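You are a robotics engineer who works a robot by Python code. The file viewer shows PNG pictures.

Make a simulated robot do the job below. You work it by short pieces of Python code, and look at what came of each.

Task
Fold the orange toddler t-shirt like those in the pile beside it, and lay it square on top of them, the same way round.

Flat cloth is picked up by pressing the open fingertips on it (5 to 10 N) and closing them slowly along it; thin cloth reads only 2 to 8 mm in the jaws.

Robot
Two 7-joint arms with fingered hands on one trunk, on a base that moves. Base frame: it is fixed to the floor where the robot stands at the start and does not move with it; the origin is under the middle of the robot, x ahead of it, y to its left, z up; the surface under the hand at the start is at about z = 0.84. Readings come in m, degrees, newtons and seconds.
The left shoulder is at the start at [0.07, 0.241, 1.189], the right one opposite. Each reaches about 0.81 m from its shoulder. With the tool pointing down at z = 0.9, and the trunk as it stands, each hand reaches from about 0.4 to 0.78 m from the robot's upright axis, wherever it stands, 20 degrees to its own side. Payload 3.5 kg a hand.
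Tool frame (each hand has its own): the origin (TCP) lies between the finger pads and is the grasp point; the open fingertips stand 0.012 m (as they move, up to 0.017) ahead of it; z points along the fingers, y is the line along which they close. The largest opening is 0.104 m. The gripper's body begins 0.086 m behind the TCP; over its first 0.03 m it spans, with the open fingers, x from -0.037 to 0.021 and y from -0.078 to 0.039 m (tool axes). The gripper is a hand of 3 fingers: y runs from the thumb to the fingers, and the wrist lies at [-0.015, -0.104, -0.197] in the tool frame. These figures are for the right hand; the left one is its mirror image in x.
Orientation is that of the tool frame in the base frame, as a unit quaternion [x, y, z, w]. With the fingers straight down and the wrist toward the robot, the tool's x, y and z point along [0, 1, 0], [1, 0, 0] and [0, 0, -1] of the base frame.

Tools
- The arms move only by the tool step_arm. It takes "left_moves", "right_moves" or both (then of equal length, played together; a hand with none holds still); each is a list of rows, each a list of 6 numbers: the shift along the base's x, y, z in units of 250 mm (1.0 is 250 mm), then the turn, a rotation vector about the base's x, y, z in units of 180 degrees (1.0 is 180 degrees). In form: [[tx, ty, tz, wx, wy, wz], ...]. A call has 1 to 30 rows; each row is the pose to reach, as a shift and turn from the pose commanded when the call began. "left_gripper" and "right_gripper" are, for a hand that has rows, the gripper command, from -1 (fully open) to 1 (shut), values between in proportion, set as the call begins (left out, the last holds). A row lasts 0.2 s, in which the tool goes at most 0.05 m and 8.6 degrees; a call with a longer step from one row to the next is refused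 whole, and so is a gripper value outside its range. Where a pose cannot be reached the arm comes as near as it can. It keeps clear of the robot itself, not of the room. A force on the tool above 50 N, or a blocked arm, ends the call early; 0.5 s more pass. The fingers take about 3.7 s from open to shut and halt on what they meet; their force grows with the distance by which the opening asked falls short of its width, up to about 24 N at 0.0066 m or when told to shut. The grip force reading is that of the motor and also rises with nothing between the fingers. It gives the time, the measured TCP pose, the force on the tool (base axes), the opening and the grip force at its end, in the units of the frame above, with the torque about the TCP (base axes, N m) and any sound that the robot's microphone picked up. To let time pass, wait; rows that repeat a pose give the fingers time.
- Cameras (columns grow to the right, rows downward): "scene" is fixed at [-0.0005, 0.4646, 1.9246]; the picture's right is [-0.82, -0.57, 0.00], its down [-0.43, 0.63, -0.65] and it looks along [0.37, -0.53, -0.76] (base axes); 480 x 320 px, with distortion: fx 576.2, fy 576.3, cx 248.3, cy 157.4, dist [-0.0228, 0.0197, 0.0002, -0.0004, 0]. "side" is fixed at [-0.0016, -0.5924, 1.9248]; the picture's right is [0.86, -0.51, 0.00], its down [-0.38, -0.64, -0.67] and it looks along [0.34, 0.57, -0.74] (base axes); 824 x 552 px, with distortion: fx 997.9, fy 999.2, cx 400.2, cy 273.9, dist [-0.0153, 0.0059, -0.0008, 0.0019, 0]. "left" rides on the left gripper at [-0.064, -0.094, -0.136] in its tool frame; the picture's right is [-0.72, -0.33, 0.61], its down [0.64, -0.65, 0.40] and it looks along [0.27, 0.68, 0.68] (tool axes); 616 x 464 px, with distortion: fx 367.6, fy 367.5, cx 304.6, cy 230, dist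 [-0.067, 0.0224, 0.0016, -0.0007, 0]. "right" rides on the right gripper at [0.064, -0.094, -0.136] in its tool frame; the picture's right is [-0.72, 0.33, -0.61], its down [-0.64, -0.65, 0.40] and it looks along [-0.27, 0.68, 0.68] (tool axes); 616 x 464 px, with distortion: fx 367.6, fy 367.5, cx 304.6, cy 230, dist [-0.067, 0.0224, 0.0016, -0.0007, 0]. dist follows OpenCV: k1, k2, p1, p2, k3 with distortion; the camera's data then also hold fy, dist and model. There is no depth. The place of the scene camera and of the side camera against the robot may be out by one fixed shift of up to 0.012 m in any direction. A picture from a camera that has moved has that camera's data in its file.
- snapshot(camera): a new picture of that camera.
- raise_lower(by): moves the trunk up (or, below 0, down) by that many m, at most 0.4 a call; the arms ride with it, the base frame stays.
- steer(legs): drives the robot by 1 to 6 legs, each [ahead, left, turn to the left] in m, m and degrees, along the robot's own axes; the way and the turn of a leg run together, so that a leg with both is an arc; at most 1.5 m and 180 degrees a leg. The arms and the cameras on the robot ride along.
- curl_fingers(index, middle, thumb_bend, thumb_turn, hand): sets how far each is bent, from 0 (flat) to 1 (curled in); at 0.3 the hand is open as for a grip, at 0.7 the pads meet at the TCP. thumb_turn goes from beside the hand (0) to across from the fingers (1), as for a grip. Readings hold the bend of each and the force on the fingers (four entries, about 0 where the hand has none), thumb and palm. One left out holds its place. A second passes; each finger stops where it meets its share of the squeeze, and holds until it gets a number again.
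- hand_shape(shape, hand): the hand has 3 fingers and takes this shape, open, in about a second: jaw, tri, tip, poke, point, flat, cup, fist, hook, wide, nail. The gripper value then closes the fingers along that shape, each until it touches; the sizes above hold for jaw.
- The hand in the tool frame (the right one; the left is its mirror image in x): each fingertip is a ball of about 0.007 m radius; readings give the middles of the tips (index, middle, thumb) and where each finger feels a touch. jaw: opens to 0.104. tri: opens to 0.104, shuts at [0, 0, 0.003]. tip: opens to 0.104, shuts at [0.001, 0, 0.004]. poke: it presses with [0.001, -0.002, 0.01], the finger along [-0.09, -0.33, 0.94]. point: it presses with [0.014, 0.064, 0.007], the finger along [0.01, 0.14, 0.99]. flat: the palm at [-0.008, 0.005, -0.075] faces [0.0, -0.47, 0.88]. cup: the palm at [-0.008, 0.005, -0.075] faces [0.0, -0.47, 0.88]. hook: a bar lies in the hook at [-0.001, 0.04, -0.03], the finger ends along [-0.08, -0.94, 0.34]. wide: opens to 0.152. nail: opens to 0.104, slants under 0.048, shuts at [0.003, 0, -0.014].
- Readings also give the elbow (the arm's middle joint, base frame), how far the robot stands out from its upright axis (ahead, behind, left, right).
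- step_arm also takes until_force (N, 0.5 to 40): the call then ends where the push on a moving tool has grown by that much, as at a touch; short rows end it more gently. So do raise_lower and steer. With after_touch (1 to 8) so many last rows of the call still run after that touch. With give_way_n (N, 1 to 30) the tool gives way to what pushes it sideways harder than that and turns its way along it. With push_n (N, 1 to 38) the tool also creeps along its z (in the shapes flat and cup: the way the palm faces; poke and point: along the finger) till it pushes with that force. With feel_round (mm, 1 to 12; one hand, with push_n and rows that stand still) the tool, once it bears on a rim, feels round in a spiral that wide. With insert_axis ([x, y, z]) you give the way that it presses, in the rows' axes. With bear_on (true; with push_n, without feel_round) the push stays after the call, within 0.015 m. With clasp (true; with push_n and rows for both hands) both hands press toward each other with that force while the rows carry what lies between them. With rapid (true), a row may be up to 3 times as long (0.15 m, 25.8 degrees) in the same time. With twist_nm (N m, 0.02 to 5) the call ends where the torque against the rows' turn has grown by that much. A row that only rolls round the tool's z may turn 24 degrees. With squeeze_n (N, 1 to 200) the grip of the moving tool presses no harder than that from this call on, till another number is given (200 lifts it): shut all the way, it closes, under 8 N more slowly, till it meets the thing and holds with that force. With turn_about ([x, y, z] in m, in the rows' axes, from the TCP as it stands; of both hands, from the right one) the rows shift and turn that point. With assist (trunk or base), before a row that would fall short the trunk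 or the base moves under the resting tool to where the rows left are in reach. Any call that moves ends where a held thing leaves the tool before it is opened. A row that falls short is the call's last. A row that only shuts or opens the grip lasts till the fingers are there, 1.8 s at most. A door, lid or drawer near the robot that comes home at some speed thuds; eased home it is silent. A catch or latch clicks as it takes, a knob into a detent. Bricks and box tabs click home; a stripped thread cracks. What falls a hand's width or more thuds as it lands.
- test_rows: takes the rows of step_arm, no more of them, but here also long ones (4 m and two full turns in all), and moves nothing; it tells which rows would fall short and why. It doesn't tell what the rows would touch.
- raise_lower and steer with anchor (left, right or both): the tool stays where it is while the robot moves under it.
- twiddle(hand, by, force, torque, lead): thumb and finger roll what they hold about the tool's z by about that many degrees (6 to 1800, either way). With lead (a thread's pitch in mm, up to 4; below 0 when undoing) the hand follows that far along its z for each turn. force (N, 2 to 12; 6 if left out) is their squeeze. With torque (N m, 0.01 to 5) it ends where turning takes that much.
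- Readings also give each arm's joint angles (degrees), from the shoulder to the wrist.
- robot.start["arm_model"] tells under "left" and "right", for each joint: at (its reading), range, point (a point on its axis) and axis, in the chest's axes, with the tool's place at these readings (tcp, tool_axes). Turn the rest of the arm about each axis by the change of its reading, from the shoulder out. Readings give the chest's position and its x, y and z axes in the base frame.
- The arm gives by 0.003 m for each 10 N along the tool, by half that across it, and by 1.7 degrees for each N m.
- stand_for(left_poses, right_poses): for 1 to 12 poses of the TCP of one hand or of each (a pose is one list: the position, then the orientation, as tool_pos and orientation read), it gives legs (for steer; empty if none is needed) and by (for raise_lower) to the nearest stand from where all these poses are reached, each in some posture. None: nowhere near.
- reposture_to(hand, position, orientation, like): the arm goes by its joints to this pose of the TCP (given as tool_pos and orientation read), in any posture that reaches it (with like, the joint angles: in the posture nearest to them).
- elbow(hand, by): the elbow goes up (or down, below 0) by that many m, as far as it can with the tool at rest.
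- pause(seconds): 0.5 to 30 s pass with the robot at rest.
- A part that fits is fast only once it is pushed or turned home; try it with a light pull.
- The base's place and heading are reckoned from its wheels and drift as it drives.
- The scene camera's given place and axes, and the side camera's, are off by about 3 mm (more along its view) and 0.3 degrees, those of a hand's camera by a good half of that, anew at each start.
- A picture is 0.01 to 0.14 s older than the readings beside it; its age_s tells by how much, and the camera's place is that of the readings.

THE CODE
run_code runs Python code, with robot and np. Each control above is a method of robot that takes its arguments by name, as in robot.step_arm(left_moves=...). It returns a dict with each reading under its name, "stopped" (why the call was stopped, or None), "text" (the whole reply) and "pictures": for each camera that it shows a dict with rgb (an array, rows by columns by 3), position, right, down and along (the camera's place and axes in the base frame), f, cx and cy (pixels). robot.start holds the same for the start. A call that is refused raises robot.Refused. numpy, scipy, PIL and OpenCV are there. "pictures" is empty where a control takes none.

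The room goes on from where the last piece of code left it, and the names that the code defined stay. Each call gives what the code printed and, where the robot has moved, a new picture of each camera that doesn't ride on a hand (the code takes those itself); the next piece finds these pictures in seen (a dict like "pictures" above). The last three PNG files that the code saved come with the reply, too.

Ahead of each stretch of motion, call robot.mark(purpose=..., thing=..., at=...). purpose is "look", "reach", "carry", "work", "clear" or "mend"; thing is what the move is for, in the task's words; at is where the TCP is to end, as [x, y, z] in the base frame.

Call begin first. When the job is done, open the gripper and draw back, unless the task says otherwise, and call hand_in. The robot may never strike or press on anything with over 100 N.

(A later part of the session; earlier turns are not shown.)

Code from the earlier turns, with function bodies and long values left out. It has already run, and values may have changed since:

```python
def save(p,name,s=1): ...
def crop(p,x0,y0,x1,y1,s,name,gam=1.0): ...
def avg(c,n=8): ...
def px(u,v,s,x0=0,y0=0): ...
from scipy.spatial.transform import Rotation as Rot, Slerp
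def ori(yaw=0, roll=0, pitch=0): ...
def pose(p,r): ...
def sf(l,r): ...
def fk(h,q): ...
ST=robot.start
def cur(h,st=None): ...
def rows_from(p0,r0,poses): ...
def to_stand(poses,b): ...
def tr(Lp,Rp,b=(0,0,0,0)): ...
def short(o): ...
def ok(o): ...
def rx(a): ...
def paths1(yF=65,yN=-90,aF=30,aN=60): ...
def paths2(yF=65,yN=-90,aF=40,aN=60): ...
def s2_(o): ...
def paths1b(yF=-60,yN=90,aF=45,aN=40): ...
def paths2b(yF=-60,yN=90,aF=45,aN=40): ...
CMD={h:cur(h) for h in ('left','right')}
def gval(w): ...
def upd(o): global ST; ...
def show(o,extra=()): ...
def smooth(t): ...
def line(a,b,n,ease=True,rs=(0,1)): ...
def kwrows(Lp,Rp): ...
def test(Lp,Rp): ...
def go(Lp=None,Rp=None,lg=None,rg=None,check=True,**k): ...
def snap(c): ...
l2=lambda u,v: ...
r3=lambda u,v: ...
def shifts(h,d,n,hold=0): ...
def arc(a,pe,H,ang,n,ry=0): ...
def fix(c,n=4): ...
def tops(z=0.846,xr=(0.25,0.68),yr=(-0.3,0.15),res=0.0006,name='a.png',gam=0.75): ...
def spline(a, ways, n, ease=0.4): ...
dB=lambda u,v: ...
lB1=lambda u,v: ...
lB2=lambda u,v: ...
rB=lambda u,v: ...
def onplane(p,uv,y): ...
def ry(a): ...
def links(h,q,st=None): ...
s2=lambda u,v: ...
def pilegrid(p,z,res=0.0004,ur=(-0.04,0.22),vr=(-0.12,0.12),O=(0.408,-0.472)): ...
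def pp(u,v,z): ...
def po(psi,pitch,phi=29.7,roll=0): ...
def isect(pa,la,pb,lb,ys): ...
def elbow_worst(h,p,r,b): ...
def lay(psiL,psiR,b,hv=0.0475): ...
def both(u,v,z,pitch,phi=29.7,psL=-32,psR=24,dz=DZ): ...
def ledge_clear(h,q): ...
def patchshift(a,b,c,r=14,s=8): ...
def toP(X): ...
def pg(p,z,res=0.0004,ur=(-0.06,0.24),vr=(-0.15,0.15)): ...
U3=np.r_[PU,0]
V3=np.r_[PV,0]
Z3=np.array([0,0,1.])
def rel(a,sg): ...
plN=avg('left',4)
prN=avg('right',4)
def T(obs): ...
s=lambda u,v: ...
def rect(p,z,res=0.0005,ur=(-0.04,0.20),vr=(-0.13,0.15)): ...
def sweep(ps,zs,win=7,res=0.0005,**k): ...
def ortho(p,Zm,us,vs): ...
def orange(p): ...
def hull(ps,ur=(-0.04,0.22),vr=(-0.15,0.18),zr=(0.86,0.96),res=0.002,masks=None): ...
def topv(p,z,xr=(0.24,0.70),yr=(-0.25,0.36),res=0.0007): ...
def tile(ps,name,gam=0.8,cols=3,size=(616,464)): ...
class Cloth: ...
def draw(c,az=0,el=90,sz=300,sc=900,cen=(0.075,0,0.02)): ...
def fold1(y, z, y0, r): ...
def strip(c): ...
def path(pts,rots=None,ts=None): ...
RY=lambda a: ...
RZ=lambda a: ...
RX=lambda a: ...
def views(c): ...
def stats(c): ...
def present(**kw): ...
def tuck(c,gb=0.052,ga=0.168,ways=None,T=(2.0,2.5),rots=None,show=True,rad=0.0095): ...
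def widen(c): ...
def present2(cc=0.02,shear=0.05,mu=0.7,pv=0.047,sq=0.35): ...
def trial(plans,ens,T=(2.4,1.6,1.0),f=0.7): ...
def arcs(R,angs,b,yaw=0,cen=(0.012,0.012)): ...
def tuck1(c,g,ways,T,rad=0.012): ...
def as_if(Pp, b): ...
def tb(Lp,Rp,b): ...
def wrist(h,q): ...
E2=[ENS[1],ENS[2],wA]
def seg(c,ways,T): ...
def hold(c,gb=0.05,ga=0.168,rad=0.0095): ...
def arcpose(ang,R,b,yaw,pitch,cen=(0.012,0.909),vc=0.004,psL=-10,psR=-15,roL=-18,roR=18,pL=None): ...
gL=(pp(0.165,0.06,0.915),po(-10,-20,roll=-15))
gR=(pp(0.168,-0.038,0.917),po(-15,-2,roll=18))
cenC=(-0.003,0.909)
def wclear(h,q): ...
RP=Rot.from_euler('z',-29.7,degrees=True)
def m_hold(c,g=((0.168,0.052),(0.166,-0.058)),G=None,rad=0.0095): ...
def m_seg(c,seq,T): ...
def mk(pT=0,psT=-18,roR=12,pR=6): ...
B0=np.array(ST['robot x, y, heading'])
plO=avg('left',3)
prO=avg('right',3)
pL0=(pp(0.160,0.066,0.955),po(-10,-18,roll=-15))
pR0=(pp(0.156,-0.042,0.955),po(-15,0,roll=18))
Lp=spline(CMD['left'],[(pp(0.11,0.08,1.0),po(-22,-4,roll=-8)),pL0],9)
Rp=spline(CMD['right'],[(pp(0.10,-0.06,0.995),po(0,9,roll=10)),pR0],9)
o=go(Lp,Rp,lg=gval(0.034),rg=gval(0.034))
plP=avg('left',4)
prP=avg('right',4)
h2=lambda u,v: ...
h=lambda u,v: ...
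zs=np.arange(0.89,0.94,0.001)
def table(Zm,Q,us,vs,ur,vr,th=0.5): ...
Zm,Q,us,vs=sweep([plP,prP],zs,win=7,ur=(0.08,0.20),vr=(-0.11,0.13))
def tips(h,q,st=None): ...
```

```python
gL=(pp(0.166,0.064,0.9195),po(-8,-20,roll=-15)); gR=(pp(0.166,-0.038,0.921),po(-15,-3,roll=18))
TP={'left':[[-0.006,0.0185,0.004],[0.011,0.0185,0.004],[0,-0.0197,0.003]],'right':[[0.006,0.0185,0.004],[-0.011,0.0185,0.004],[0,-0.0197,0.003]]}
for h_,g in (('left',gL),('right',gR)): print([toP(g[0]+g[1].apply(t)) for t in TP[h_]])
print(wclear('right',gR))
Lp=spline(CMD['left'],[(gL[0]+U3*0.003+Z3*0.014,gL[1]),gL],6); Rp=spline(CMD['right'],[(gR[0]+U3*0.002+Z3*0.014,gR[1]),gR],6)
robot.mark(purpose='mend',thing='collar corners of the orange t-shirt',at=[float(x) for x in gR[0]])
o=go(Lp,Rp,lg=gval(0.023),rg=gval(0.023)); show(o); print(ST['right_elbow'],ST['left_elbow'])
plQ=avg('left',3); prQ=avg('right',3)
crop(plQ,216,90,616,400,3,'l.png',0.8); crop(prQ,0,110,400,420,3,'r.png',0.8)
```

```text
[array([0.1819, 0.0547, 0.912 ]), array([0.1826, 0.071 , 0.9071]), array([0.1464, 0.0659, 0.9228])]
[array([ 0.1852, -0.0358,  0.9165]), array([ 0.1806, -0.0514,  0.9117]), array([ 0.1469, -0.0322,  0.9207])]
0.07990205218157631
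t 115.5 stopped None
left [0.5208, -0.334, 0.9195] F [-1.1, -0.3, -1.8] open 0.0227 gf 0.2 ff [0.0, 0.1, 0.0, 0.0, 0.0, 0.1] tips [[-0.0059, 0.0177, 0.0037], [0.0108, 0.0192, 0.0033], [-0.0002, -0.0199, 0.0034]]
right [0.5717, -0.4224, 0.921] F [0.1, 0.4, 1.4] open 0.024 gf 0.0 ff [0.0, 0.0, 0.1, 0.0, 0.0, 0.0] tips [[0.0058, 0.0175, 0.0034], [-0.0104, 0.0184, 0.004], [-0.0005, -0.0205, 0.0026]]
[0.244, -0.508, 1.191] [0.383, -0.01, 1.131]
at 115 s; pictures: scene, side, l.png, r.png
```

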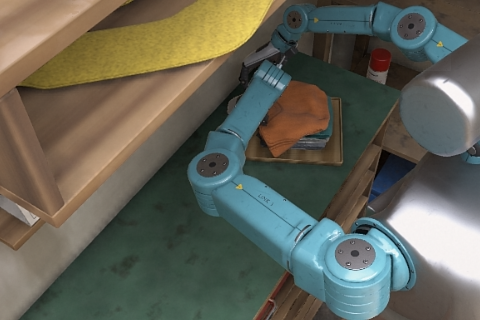

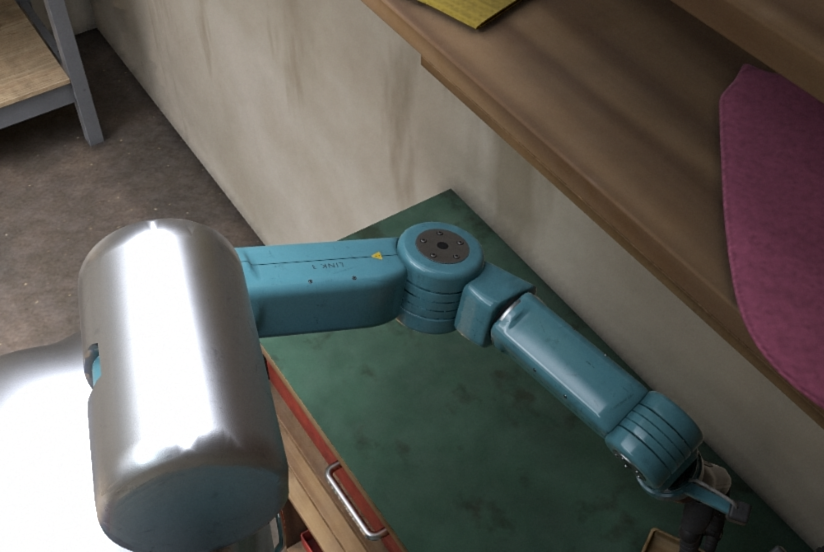

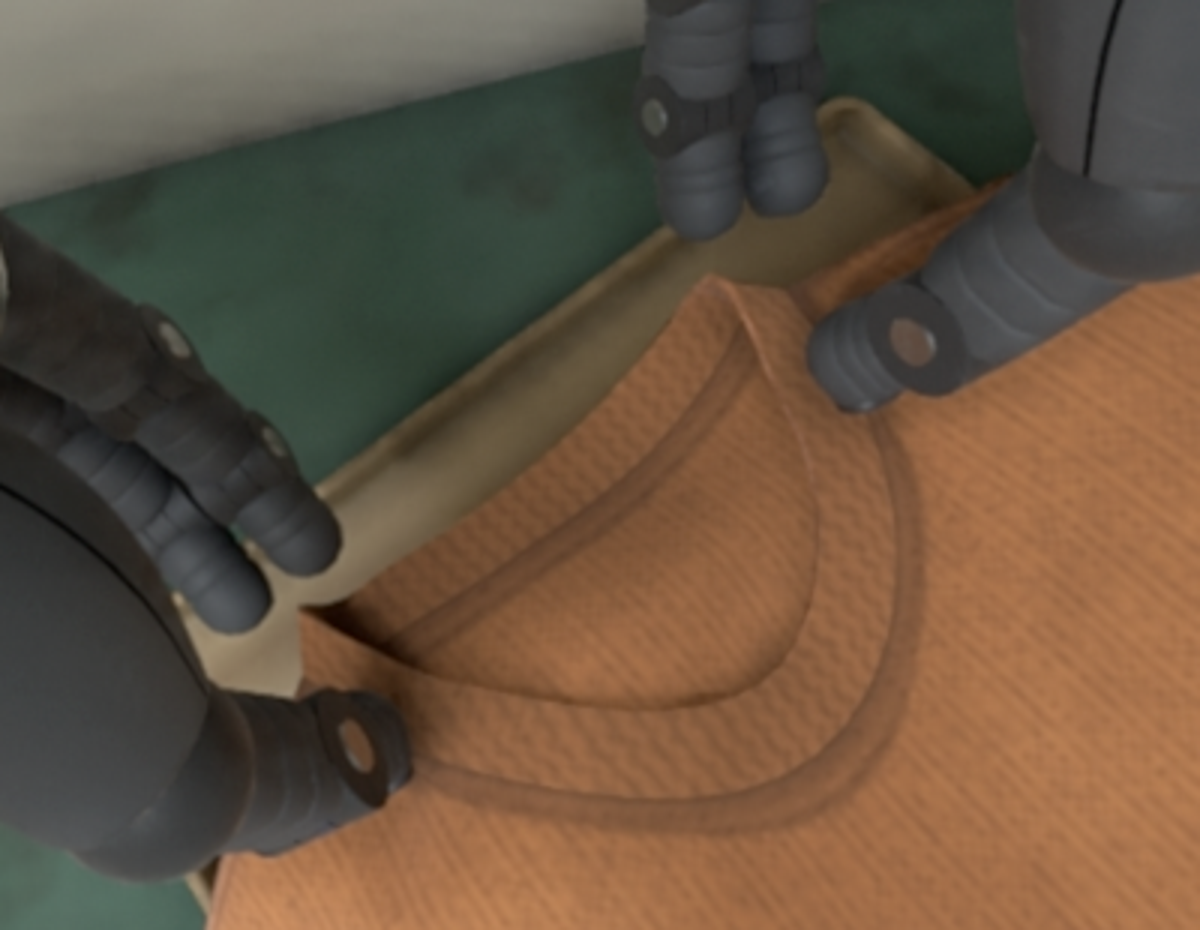

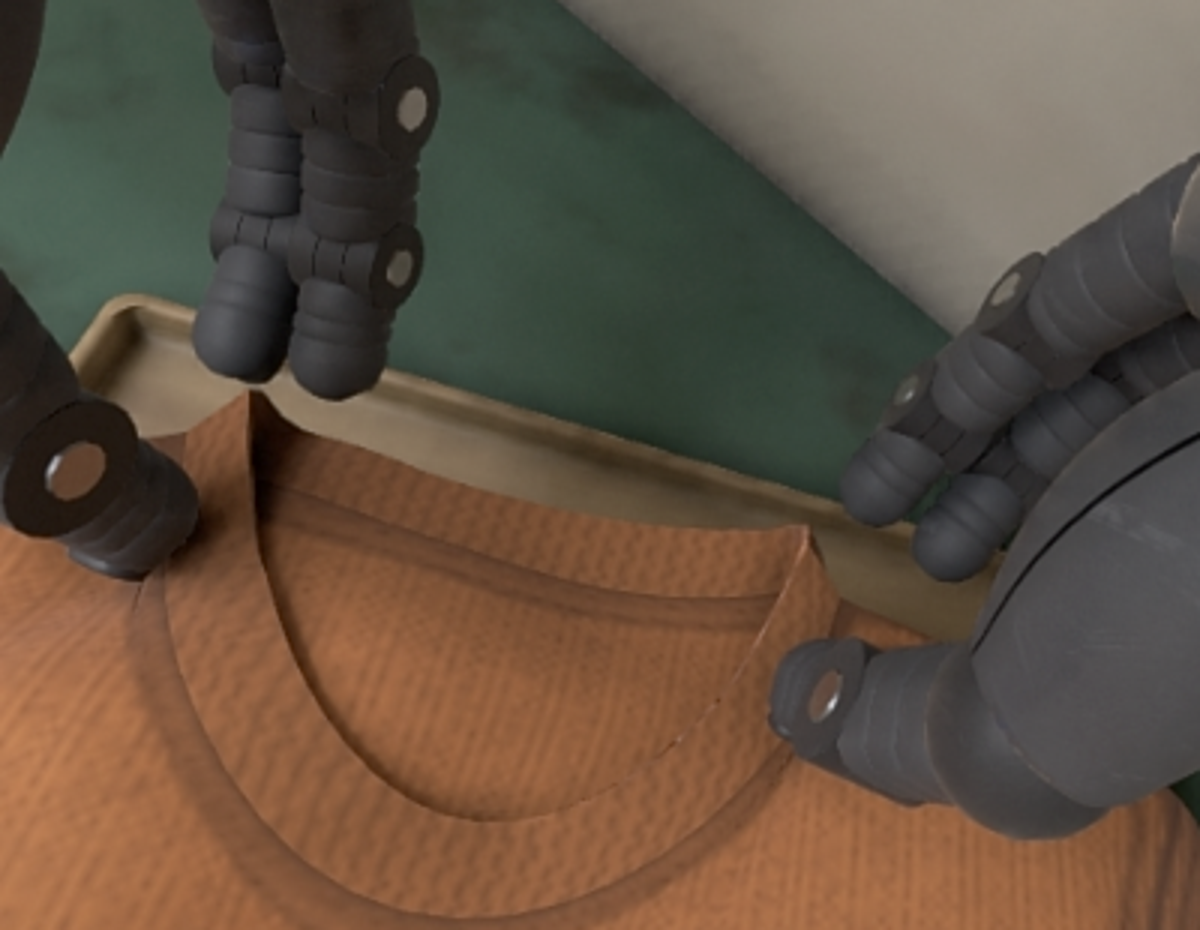

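```python
a=lambda u,v: px(u,v,3,216,90); b_=lambda u,v: px(u,v,3,0,110)
for nm,l_,r_ in [('collar L',(298,608),(250,391)),('L index',(303,537),(337,352)),('L middle',(234,594),(243,332)),('collar R',(712,275),(807,524)),('R index',(700,198),(879,487)),('R middle',(787,177),(952,542)),('seam R',(787,287),(838,598))]:
    print(nm,T([(plQ,a(*l_)),(prQ,b_(*r_))]))
print(tips('left',cur('left'))); print(tips('right',cur('right')))
```

```text
collar L (array([0.1767, 0.0647, 0.9004]), array([0.0005, 0.0005]))
L index (array([0.1884, 0.0564, 0.8979]), array([0.0002, 0.0002]))
L middle (array([0.1893, 0.0733, 0.893 ]), array([0.0002, 0.0002]))
collar R (array([ 0.1774, -0.0276,  0.909 ]), array([0.0001, 0.0001]))
R index (array([ 0.1939, -0.0416,  0.8983]), array([0.0004, 0.0004]))
R middle (array([ 0.1884, -0.0583,  0.8948]), array([0.0001, 0.0001]))
seam R (array([ 0.168 , -0.0364,  0.9056]), array([0.0005, 0.0005]))
[array([0.1816, 0.055 , 0.9125]), array([0.1839, 0.0708, 0.9076]), array([0.1465, 0.0657, 0.9225])]
[array([ 0.185 , -0.0359,  0.9171]), array([ 0.1814, -0.0509,  0.9118]), array([ 0.1468, -0.0327,  0.9211])]
at 115 s; pictures: none, as the robot has not moved
```

```python
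th=gL[0]+gL[1].apply(TP['left'][2]); r_=po(-8,-31,roll=-15); gL2=(th+U3*0.002-r_.apply(TP['left'][2]),r_)
print([toP(gL2[0]+gL2[1].apply(t)) for t in TP['left']],toP(gL2[0]),ledge_clear('left',gL2),wclear('left',gL2))
o=go(line(CMD['left'],gL2,3),None); 
dL=-gL2[1].apply([0,1,0])*0.003; dR=-gR[1].apply([0,1,0])*0.002
o=go(shifts('left',dL,4,3),shifts('right',dR,4,3),lg=1,rg=1); show(o)
plR=avg('left',3); prR=avg('right',3)
crop(plR,216,90,616,400,3,'l.png',0.8); crop(prR,0,110,400,420,3,'r.png',0.8)
```

```text
[array([0.1811, 0.0547, 0.9054]), array([0.1809, 0.071 , 0.9004]), array([0.1484, 0.0659, 0.9228])] [0.167  0.064  0.9158] 0.10356880217777831 0.08975019829739361
t 119.9 stopped None
left [0.5191, -0.3338, 0.917] F [-1.1, 0.3, -2.8] open 0.0 gf 23.8 ff [0.0, 0.0, 0.0, 0.0, 0.0, 0.1] tips [[-0.0059, 0.0, 0.0033], [0.0095, -0.0006, 0.0036], [0.0012, -0.0032, 0.0024]]
right [0.57, -0.4229, 0.9213] F [0.3, 0.8, 1.5] open 0.0 gf 23.5 ff [0.1, 0.0, 0.0, 0.0, 0.0, 0.0] tips [[0.0062, 0.0, 0.0032], [-0.0106, 0.0021, 0.0055], [-0.0017, -0.005, 0.005]]
at 120 s; pictures: scene, side, l.png, r.png
```

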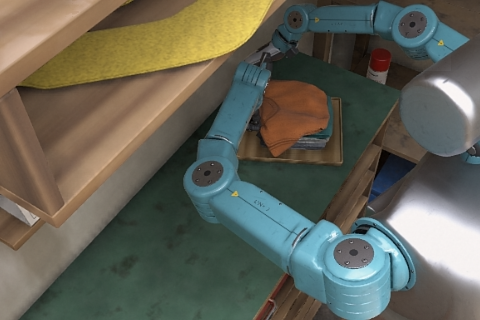

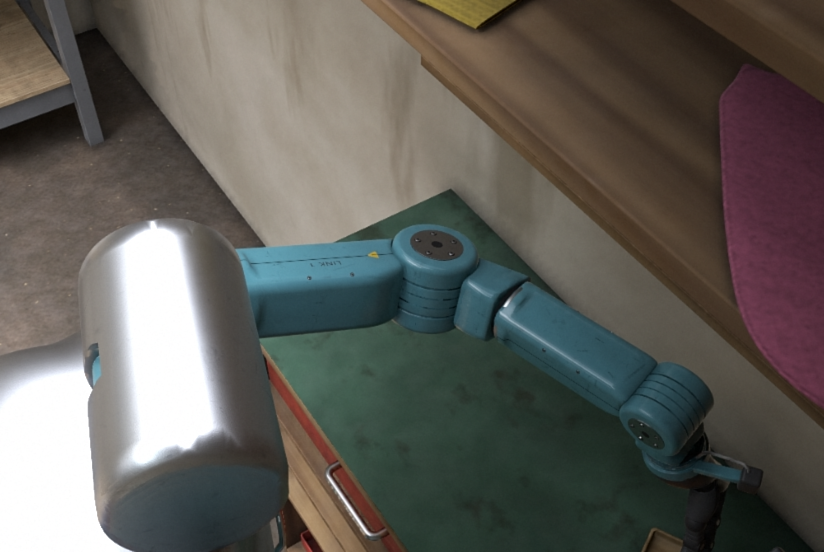

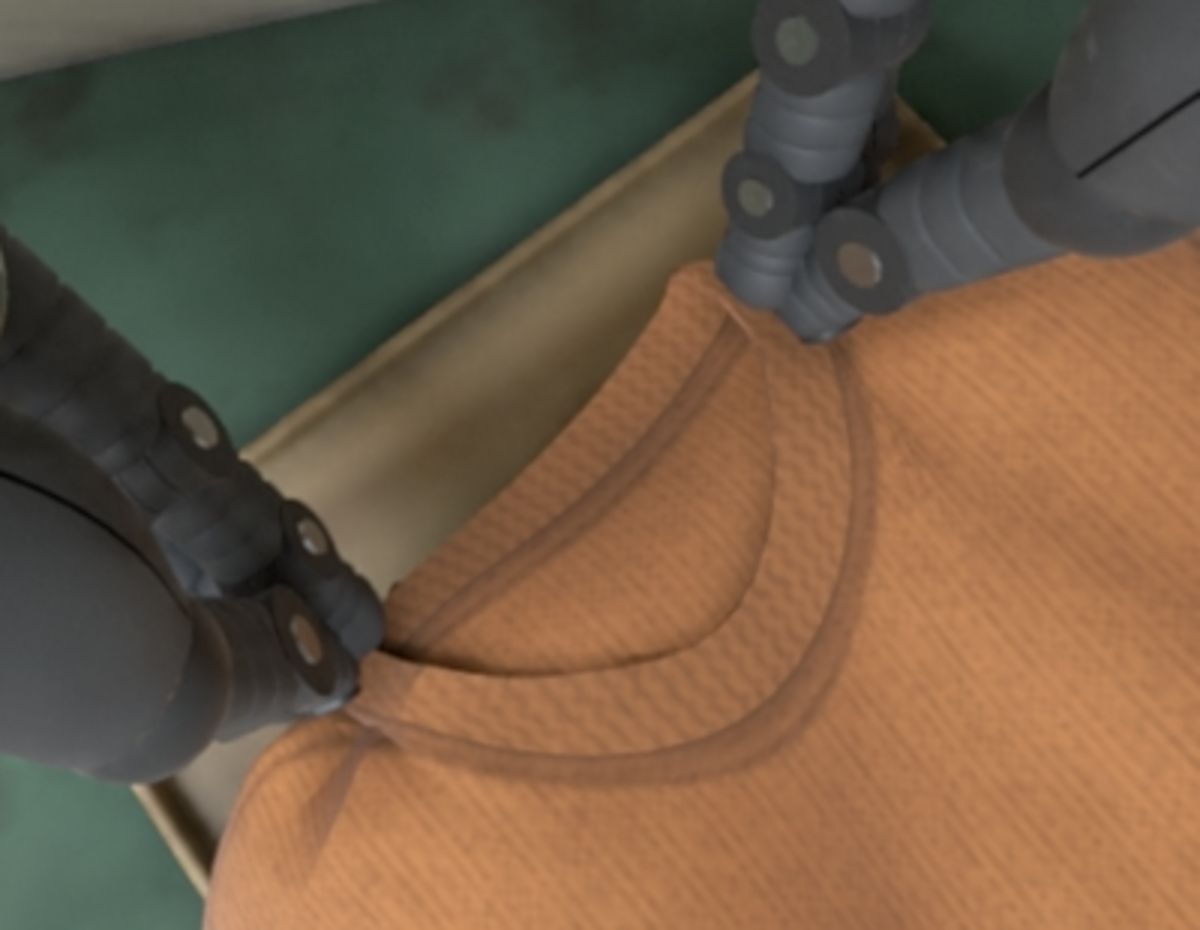

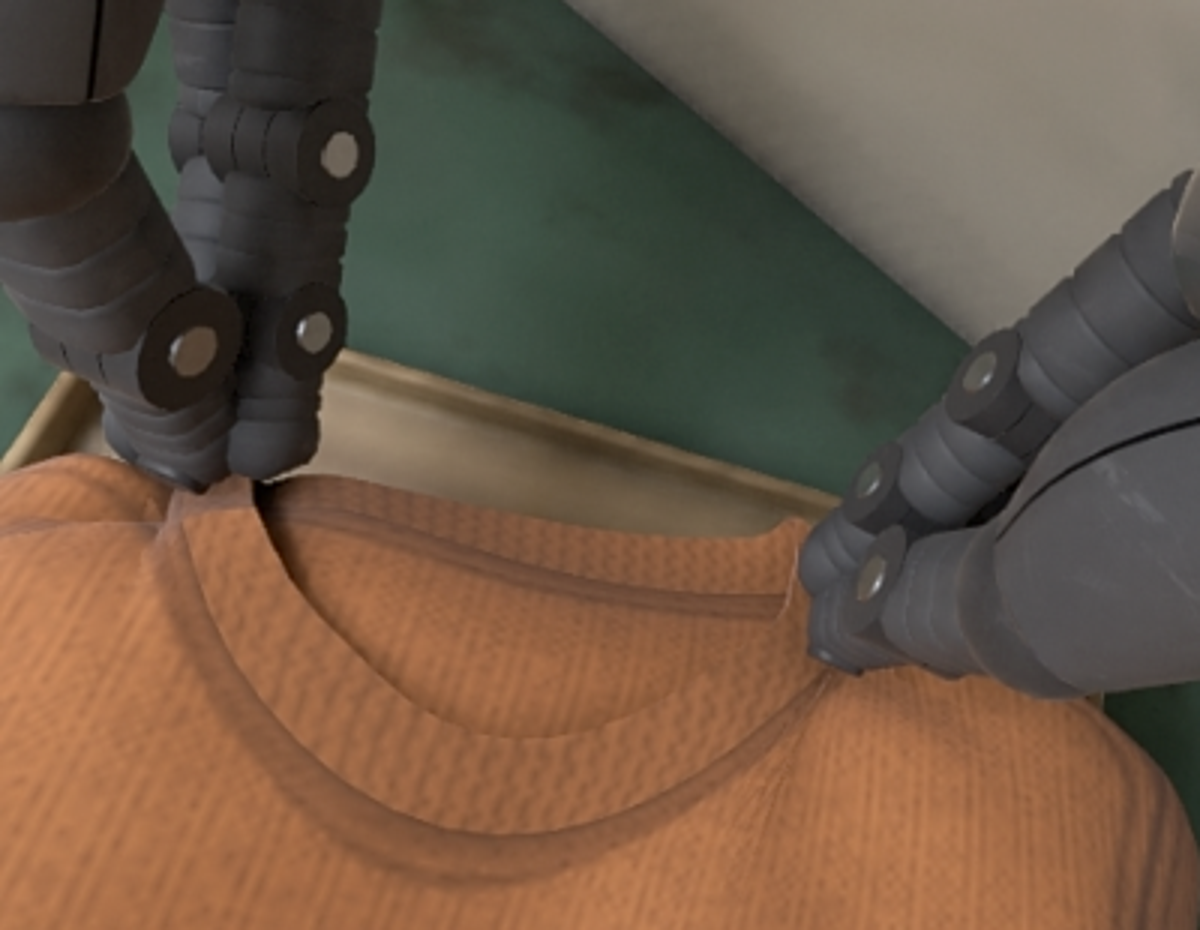

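```python
qL=(CMD['left'][0]+Z3*0.022-U3*0.004-V3*0.002,po(-9,-24,roll=-15)); qR=(CMD['right'][0]+Z3*0.02-U3*0.004-V3*0.001,po(-15,1,roll=18))
robot.mark(purpose='mend',thing='top half of the orange t-shirt',at=[float(x) for x in qR[0]])
o=go(line(CMD['left'],qL,3),line(CMD['right'],qR,3)); show(o)
plR2=avg('left',3); prR2=avg('right',3)
crop(plR2,216,90,616,400,3,'l.png',0.8); crop(prR2,0,110,400,420,3,'r.png',0.8)
```

```text
t 121.1 stopped None
left [0.5173, -0.3379, 0.9398] F [-1.3, -0.3, -2.4] open 0.0 gf 23.6 ff [0.0, 0.1, 0.0, 0.0, 0.0, 0.0] tips [[-0.006, -0.0008, 0.0023], [0.0095, -0.0006, 0.0036], [0.0012, -0.0032, 0.0024]]
right [0.5662, -0.4251, 0.9415] F [-0.1, 0.9, 0.5] open 0.0 gf 24.2 ff [0.0, 0.0, 0.1, 0.1, 0.1, 0.0] tips [[0.0062, 0.0, 0.0032], [-0.0106, 0.0021, 0.0055], [-0.0017, -0.005, 0.005]]
at 121 s; pictures: scene, side, l.png, r.png
```

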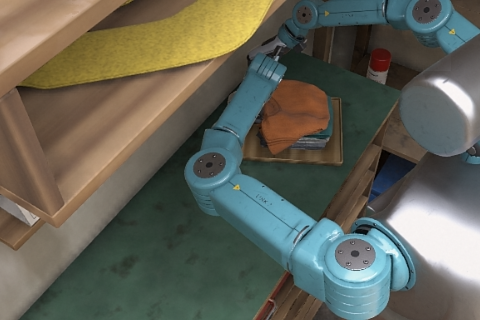

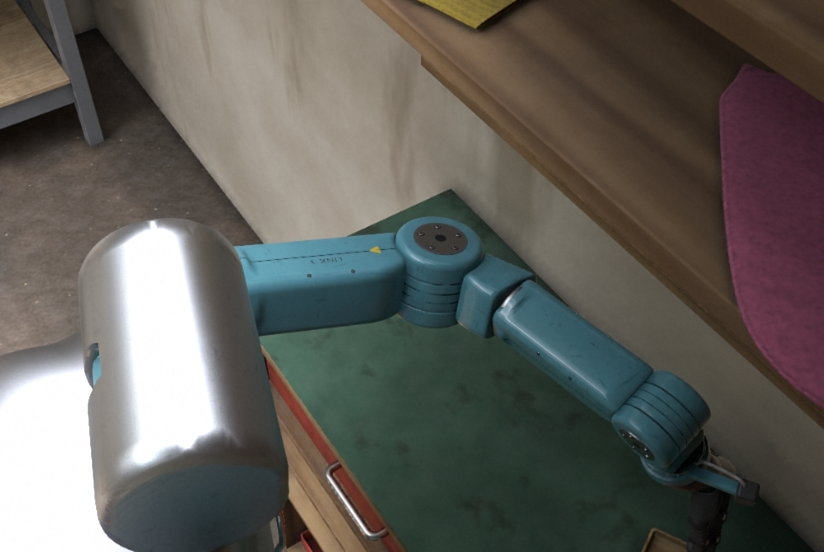

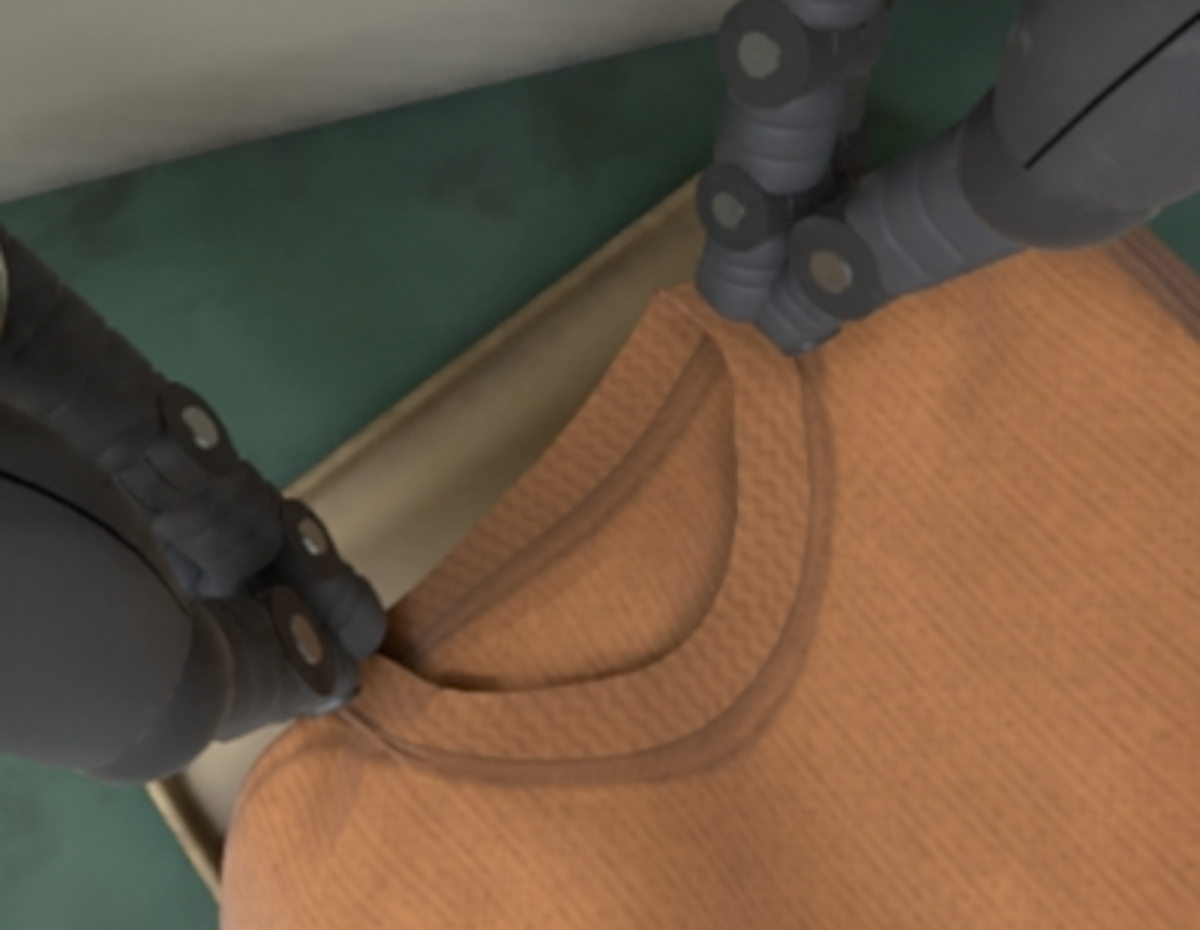

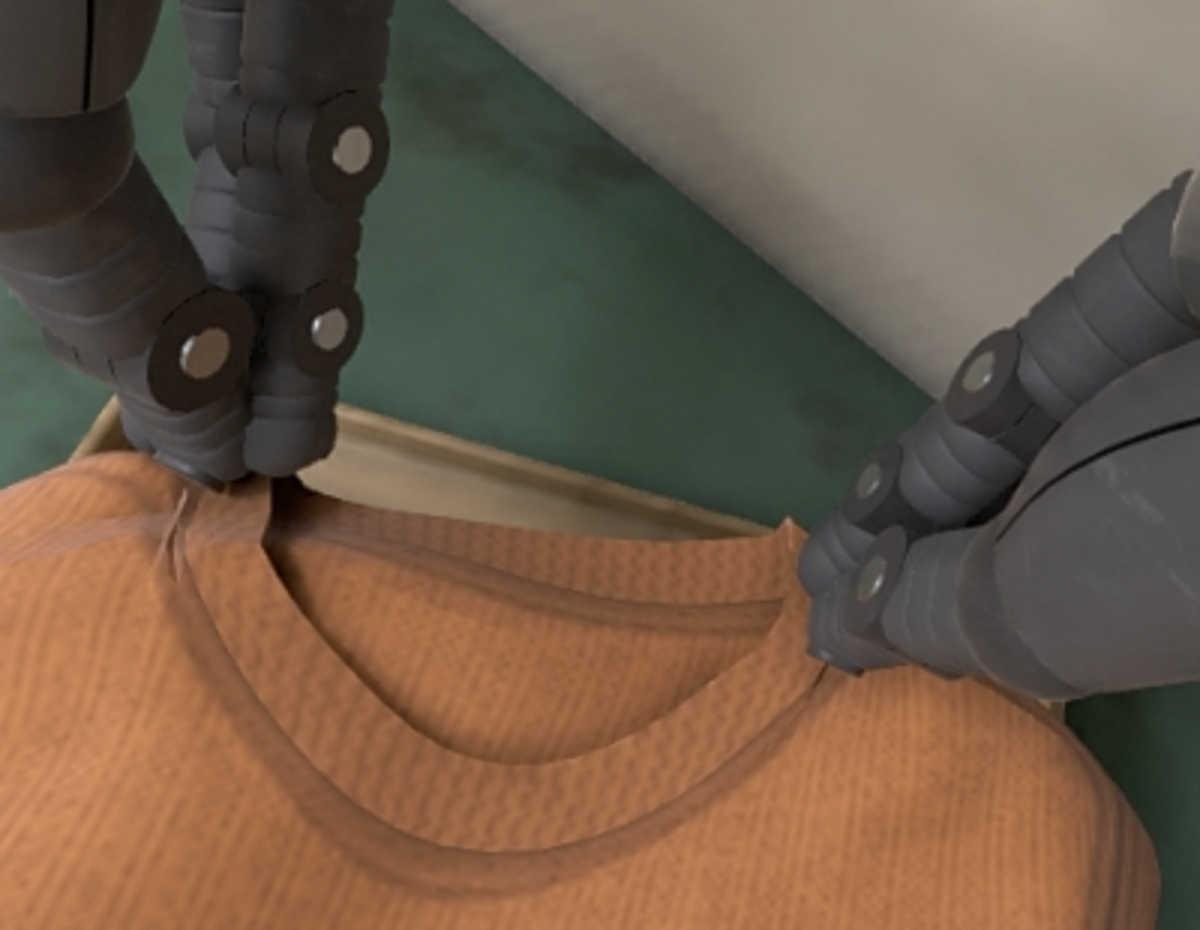

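```python
def tcp(q,d=0.008): return (q[0]-q[1].apply([0,0,d]),q[1])
seqO,seqC=mk(pT=-4,psT=-22,roR=10,pR=4)
seqO[0]=arcpose(30,0.153,0.046,0,13,pL=-10,vc=0.008); seqO[1]=arcpose(58,0.152,0.046,3,16,pL=3,psL=-12,roR=16,vc=0.006)
def m_hold2(c,G,g=((0.166,0.048),(0.164,-0.052)),rad=0.007):
    c=c.copy(); gs=[c.grab(np.where(np.hypot(c.uv[:,0]-a,c.uv[:,1]-b)<rad)[0]) for a,b in g]; c.pins=[x[0] for x in gs]
    c.off=[(RP*q[1]).inv() for q in G]; c.cp=[x[1] for x in gs]; c.cr=[Rot.identity()]*2; return c
r1=[];r2=[];OP=[]
for w in E2:
    c=m_hold2(w,(gL2,gR)); m_seg(c,seqO,2.4); c.run(0.2); OP.append(c.copy()); r1.append(draw(c,180,25,cen=(0.05,0,0.06))); m_seg(c,seqC,2.2); c.pins=[]; c.run(0.5); print(stats(c)); r2.append(draw(c))
print([len(p_[0]) for p_ in OP[0].pins])
save(np.vstack([np.hstack(r1),np.hstack(r2)]),'b.png')
LO=spline(CMD['left'],[tcp(s_[0]) for s_ in seqO],18); RO=spline(CMD['right'],[tcp(s_[1]) for s_ in seqO],18)
o=test(LO,RO); print(short(o))
print([round(ledge_clear('right',c),3) for c in RO]); print(np.round([elbow_worst('right',q[0],q[1],(*B0,0))[0][1] for q in RO],3))
print([round(np.linalg.norm(a[0]-c[0]),3) for a,c in zip(LO,RO)])
```

```text
u -0.002..0.180 v top -0.075..0.076 hem -0.079..0.080 z -0.019..0.033 tips [0.088 0.061 0.011] [ 0.081 -0.053  0.01 ]
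u -0.003..0.174 v top -0.084..0.086 hem -0.080..0.079 z -0.017..0.029 tips [ 0.043 -0.006  0.012] [ 0.086 -0.084  0.007]
u 0.006..0.183 v top -0.182..0.072 hem -0.118..0.084 z -0.051..0.031 tips [0.091 0.067 0.013] [ 0.122 -0.182 -0.05 ]
u 0.000..0.183 v top -0.073..0.077 hem -0.079..0.081 z -0.020..0.035 tips [0.084 0.067 0.011] [ 0.08  -0.064  0.011]
u 0.003..0.181 v top -0.079..0.089 hem -0.079..0.080 z -0.028..0.029 tips [0.071 0.089 0.004] [ 0.068 -0.079  0.009]
[2, 4]
['l:ok', 'r:ok']
[0.048, 0.039, 0.038, 0.031, 0.024, 0.026, 0.037, 0.048, 0.057, 0.072, 0.089, 0.106, 0.123, 0.138, 0.153, 0.167, 0.18, 0.19]
[-0.573 -0.589 -0.605 -0.619 -0.63  -0.643 -0.655 -0.664 -0.672 -0.679 -0.686 -0.691 -0.696 -0.699 -0.703 -0.706 -0.707 -0.709]
[np.float64(0.1), np.float64(0.099), np.float64(0.098), np.float64(0.097), np.float64(0.096), np.float64(0.096), np.float64(0.097), np.float64(0.097), np.float64(0.098), np.float64(0.099), np.float64(0.1), np.float64(0.1), np.float64(0.1), np.float64(0.1), np.float64(0.1), np.float64(0.1), np.float64(0.1), np.float64(0.1)]
at 121 s; pictures: scene, side, b.png
```

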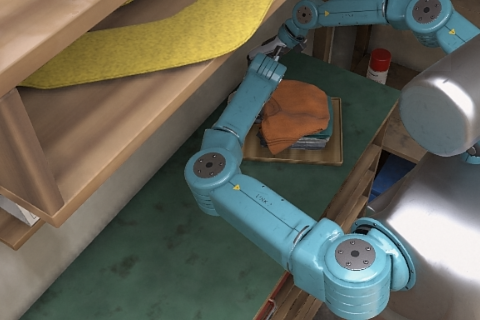

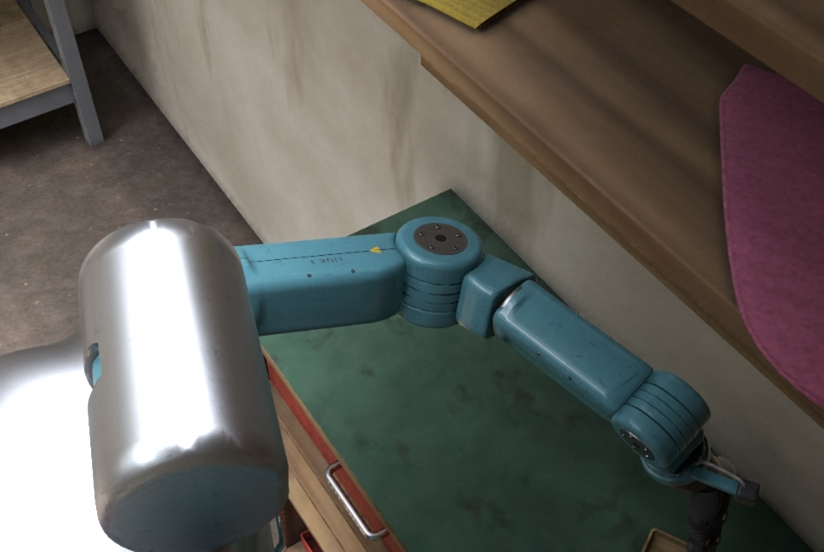

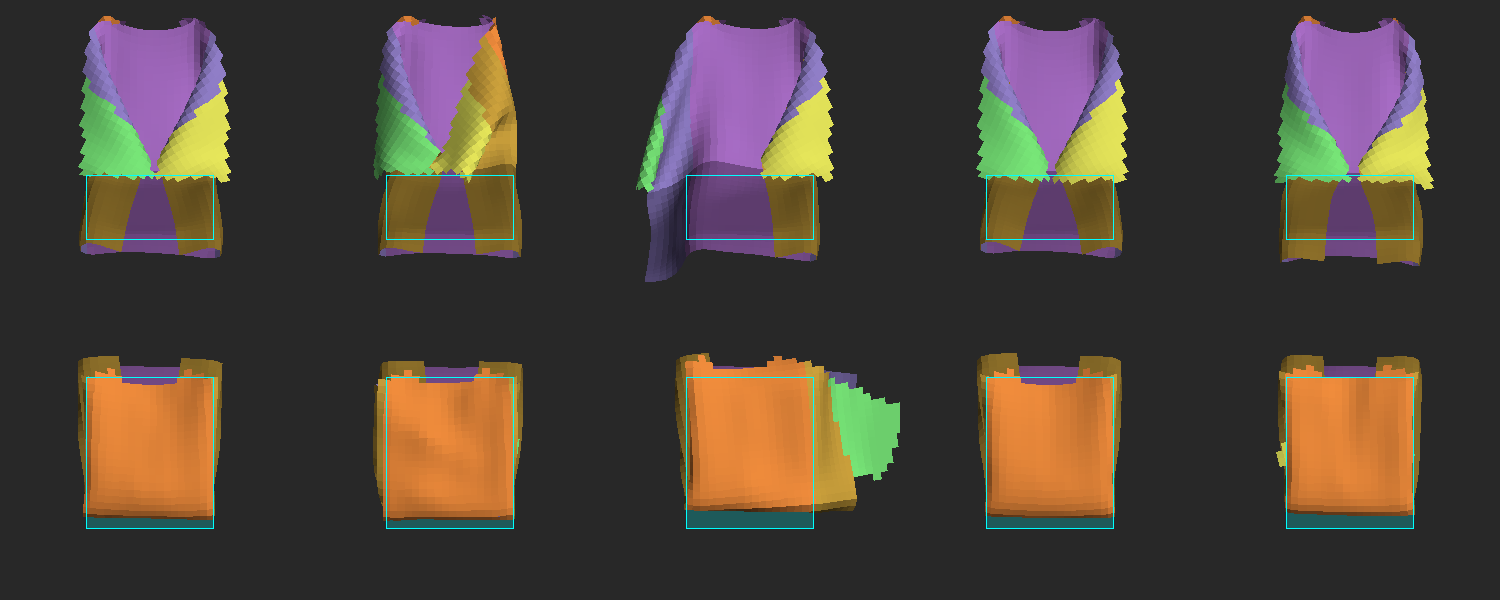

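```python
def mk2(b=0.042,yaw=15,top=130,Rt=0.178):
    sO=[arcpose(30,0.153,0.045,0.2*yaw,14,pL=-10,vc=0.008),arcpose(58,0.152,(b+0.045)/2,0.6*yaw,17,pL=3,psL=-12,roR=16,vc=0.006),
        arcpose(90,0.158,b,yaw,10,pL=2,psL=-16,roR=12),arcpose((90+top)/2,(0.158+Rt)/2,b,yaw,4,pL=-3,psL=-18,roR=10),arcpose(top,Rt,b,yaw,4,pL=-4,psL=-18,roR=10)]
    bc=min(b,0.034)
    sC=[arcpose(min(103,top-15),0.162,(b+bc)/2,(yaw+32)/2,5,cenC,pL=-2,psL=-18,roR=10),arcpose(72,0.16,bc,32,8,cenC,pL=0,psL=-15,roR=12),arcpose(45,0.158,bc,32,14,cenC,pL=0,psL=-15,roR=15),arcpose(22,0.16,0.04,22,7,cenC,pL=-10,psL=-13),arcpose(4,0.157,0.048,5,0,cenC,pL=-20)]
    return sO,sC
rows=[]
for kw in (dict(b=0.042,yaw=18,top=130),dict(b=0.036,yaw=28,top=132),dict(b=0.042,yaw=18,top=116,Rt=0.168)):
    sO,sC=mk2(**kw); print(kw); r1=[]
    for w in E2:
        c=m_hold2(w,(gL2,gR)); m_seg(c,sO,2.4); c.run(0.2); i1=draw(c,180,25,sz=180,sc=650,cen=(0.05,0,0.06)); m_seg(c,sC,2.2); c.pins=[]; c.run(0.4); print(stats(c)); r1+=[i1,draw(c,sz=180,sc=650)]
    rows.append(np.hstack(r1))
save(np.vstack(rows),'b.png')
```

```text
{'b': 0.042, 'yaw': 18, 'top': 130}
u -0.002..0.178 v top -0.069..0.098 hem -0.081..0.080 z -0.019..0.031 tips [ 0.105 -0.026  0.011] [ 0.074 -0.055  0.011]
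u -0.004..0.174 v top -0.077..0.091 hem -0.081..0.079 z -0.017..0.030 tips [ 0.079 -0.002  0.019] [ 0.08  -0.077  0.009]
u 0.004..0.178 v top -0.167..0.101 hem -0.118..0.077 z -0.051..0.023 tips [ 0.113 -0.042  0.006] [ 0.144 -0.167 -0.05 ]
u -0.002..0.183 v top -0.071..0.098 hem -0.080..0.080 z -0.020..0.034 tips [ 0.111 -0.019  0.009] [ 0.079 -0.056  0.011]
u -0.001..0.180 v top -0.094..0.081 hem -0.078..0.080 z -0.028..0.029 tips [0.065 0.081 0.01 ] [0.106 0.026 0.009]
{'b': 0.036, 'yaw': 28, 'top': 132}
u -0.005..0.179 v top -0.095..0.105 hem -0.079..0.080 z -0.020..0.027 tips [ 0.116 -0.001  0.007] [0.105 0.021 0.014]
u -0.003..0.174 v top -0.077..0.092 hem -0.081..0.079 z -0.017..0.028 tips [ 0.068 -0.008  0.012] [ 0.077 -0.067  0.01 ]
u 0.002..0.180 v top -0.104..0.094 hem -0.118..0.077 z -0.051..0.025 tips [ 0.101 -0.049  0.011] [ 0.115 -0.015  0.006]
u -0.002..0.183 v top -0.075..0.098 hem -0.080..0.080 z -0.020..0.035 tips [ 0.108 -0.017  0.007] [ 0.05  -0.075  0.014]
u -0.001..0.180 v top -0.091..0.096 hem -0.079..0.080 z -0.028..0.024 tips [ 0.105 -0.021  0.005] [0.109 0.032 0.015]
{'b': 0.042, 'yaw': 18, 'top': 116, 'Rt': 0.168}
u -0.003..0.177 v top -0.099..0.101 hem -0.079..0.080 z -0.019..0.028 tips [ 0.13  -0.01   0.007] [0.117 0.005 0.006]
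u -0.004..0.174 v top -0.076..0.097 hem -0.080..0.079 z -0.017..0.027 tips [ 0.107 -0.029  0.01 ] [ 0.086 -0.026  0.01 ]
u -0.002..0.181 v top -0.103..0.097 hem -0.087..0.077 z -0.024..0.026 tips [ 0.128 -0.016  0.007] [ 0.11  -0.006  0.011]
u -0.002..0.181 v top -0.072..0.101 hem -0.079..0.080 z -0.019..0.033 tips [ 0.12  -0.013  0.006] [ 0.088 -0.051  0.01 ]
u -0.002..0.179 v top -0.095..0.101 hem -0.079..0.080 z -0.027..0.024 tips [0.132 0.003 0.007] [0.119 0.015 0.012]
at 121 s; pictures: b.png
```

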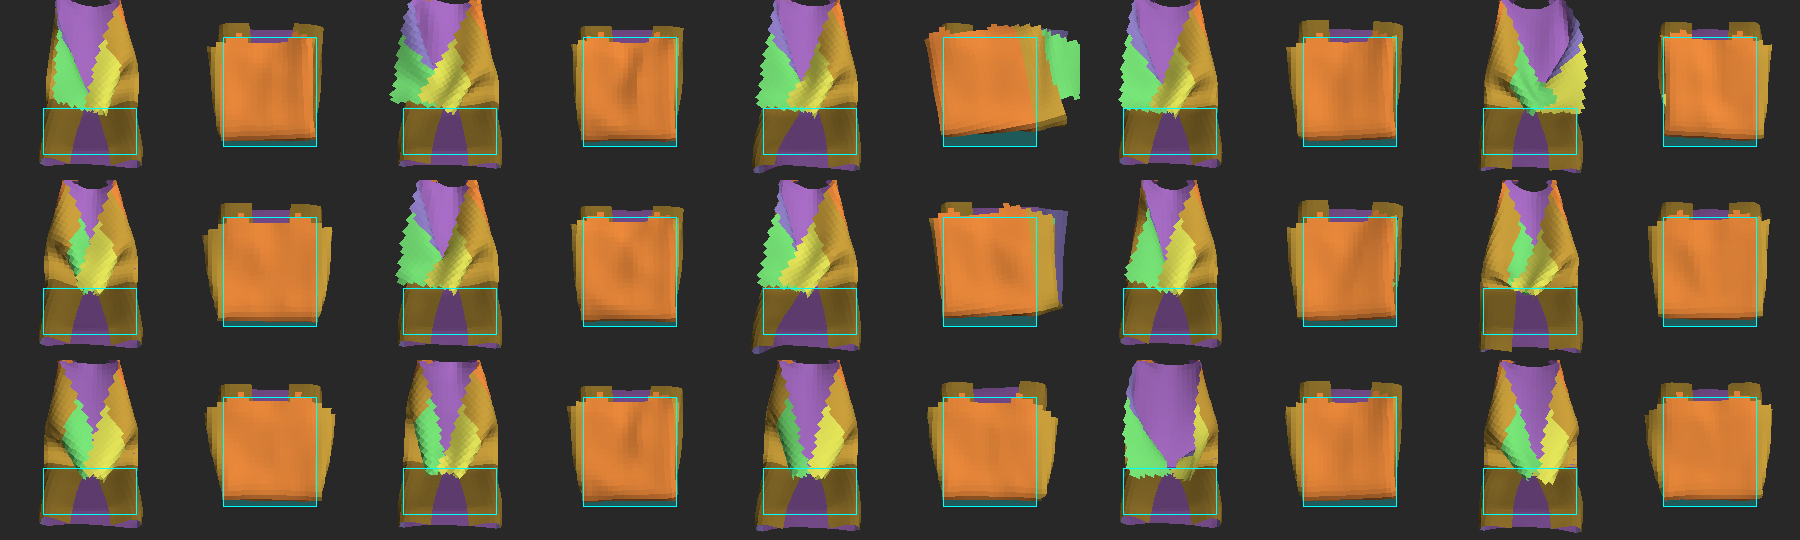

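```python
sO=[arcpose(30,0.152,0.045,0,16,pL=-10,vc=0.008),arcpose(58,0.151,0.045,3,18,pL=3,psL=-12,roR=16,vc=0.006),arcpose(88,0.157,0.046,5,11,pL=3,psL=-14,roR=13)]
LO=spline(CMD['left'],[tcp(s_[0]) for s_ in sO],13); RO=spline(CMD['right'],[tcp(s_[1]) for s_ in sO],13)
print([round(ledge_clear('right',c),3) for c in RO])
robot.mark(purpose='mend',thing='top half of the orange t-shirt: lift it to let the sleeves fall in',at=[float(x) for x in RO[-1][0]])
o=go(LO,RO); show(o); print(ST['right_elbow'],ST['left_elbow'])
plS=avg('left',3); prS=avg('right',3); SS=fix('scene',6)
save((255*(plS['rgb']/255.)**0.8).astype(np.uint8),'l.png',1.5); save((255*(prS['rgb']/255.)**0.8).astype(np.uint8),'r.png',1.5); crop(SS,220,20,380,180,6,'s.png',0.8)
```

```text
[0.05, 0.043, 0.043, 0.036, 0.029, 0.03, 0.036, 0.049, 0.054, 0.062, 0.072, 0.081, 0.089]
t 124.3 stopped None
left [0.3974, -0.4176, 1.0729] F [-0.5, -0.3, -1.0] open 0.0 gf 17.9 ff [0.1, 0.0, 0.0, 0.0, 0.0, 0.0] tips [[-0.007, 0.0031, 0.0044], [0.0115, 0.0012, 0.0044], [0.0004, -0.0045, 0.0022]]
right [0.4438, -0.5018, 1.0731] F [0.5, 0.8, 0.8] open 0.0 gf 24.3 ff [0.1, 0.0, 0.0, 0.0, 0.0, 0.1] tips [[0.0062, 0.0, 0.0032], [-0.0106, 0.0021, 0.0055], [-0.0017, -0.005, 0.005]]
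[0.076, -0.661, 1.308] [0.343, -0.109, 1.243]
at 125 s; pictures: scene, side, l.png, r.png, s.png
```

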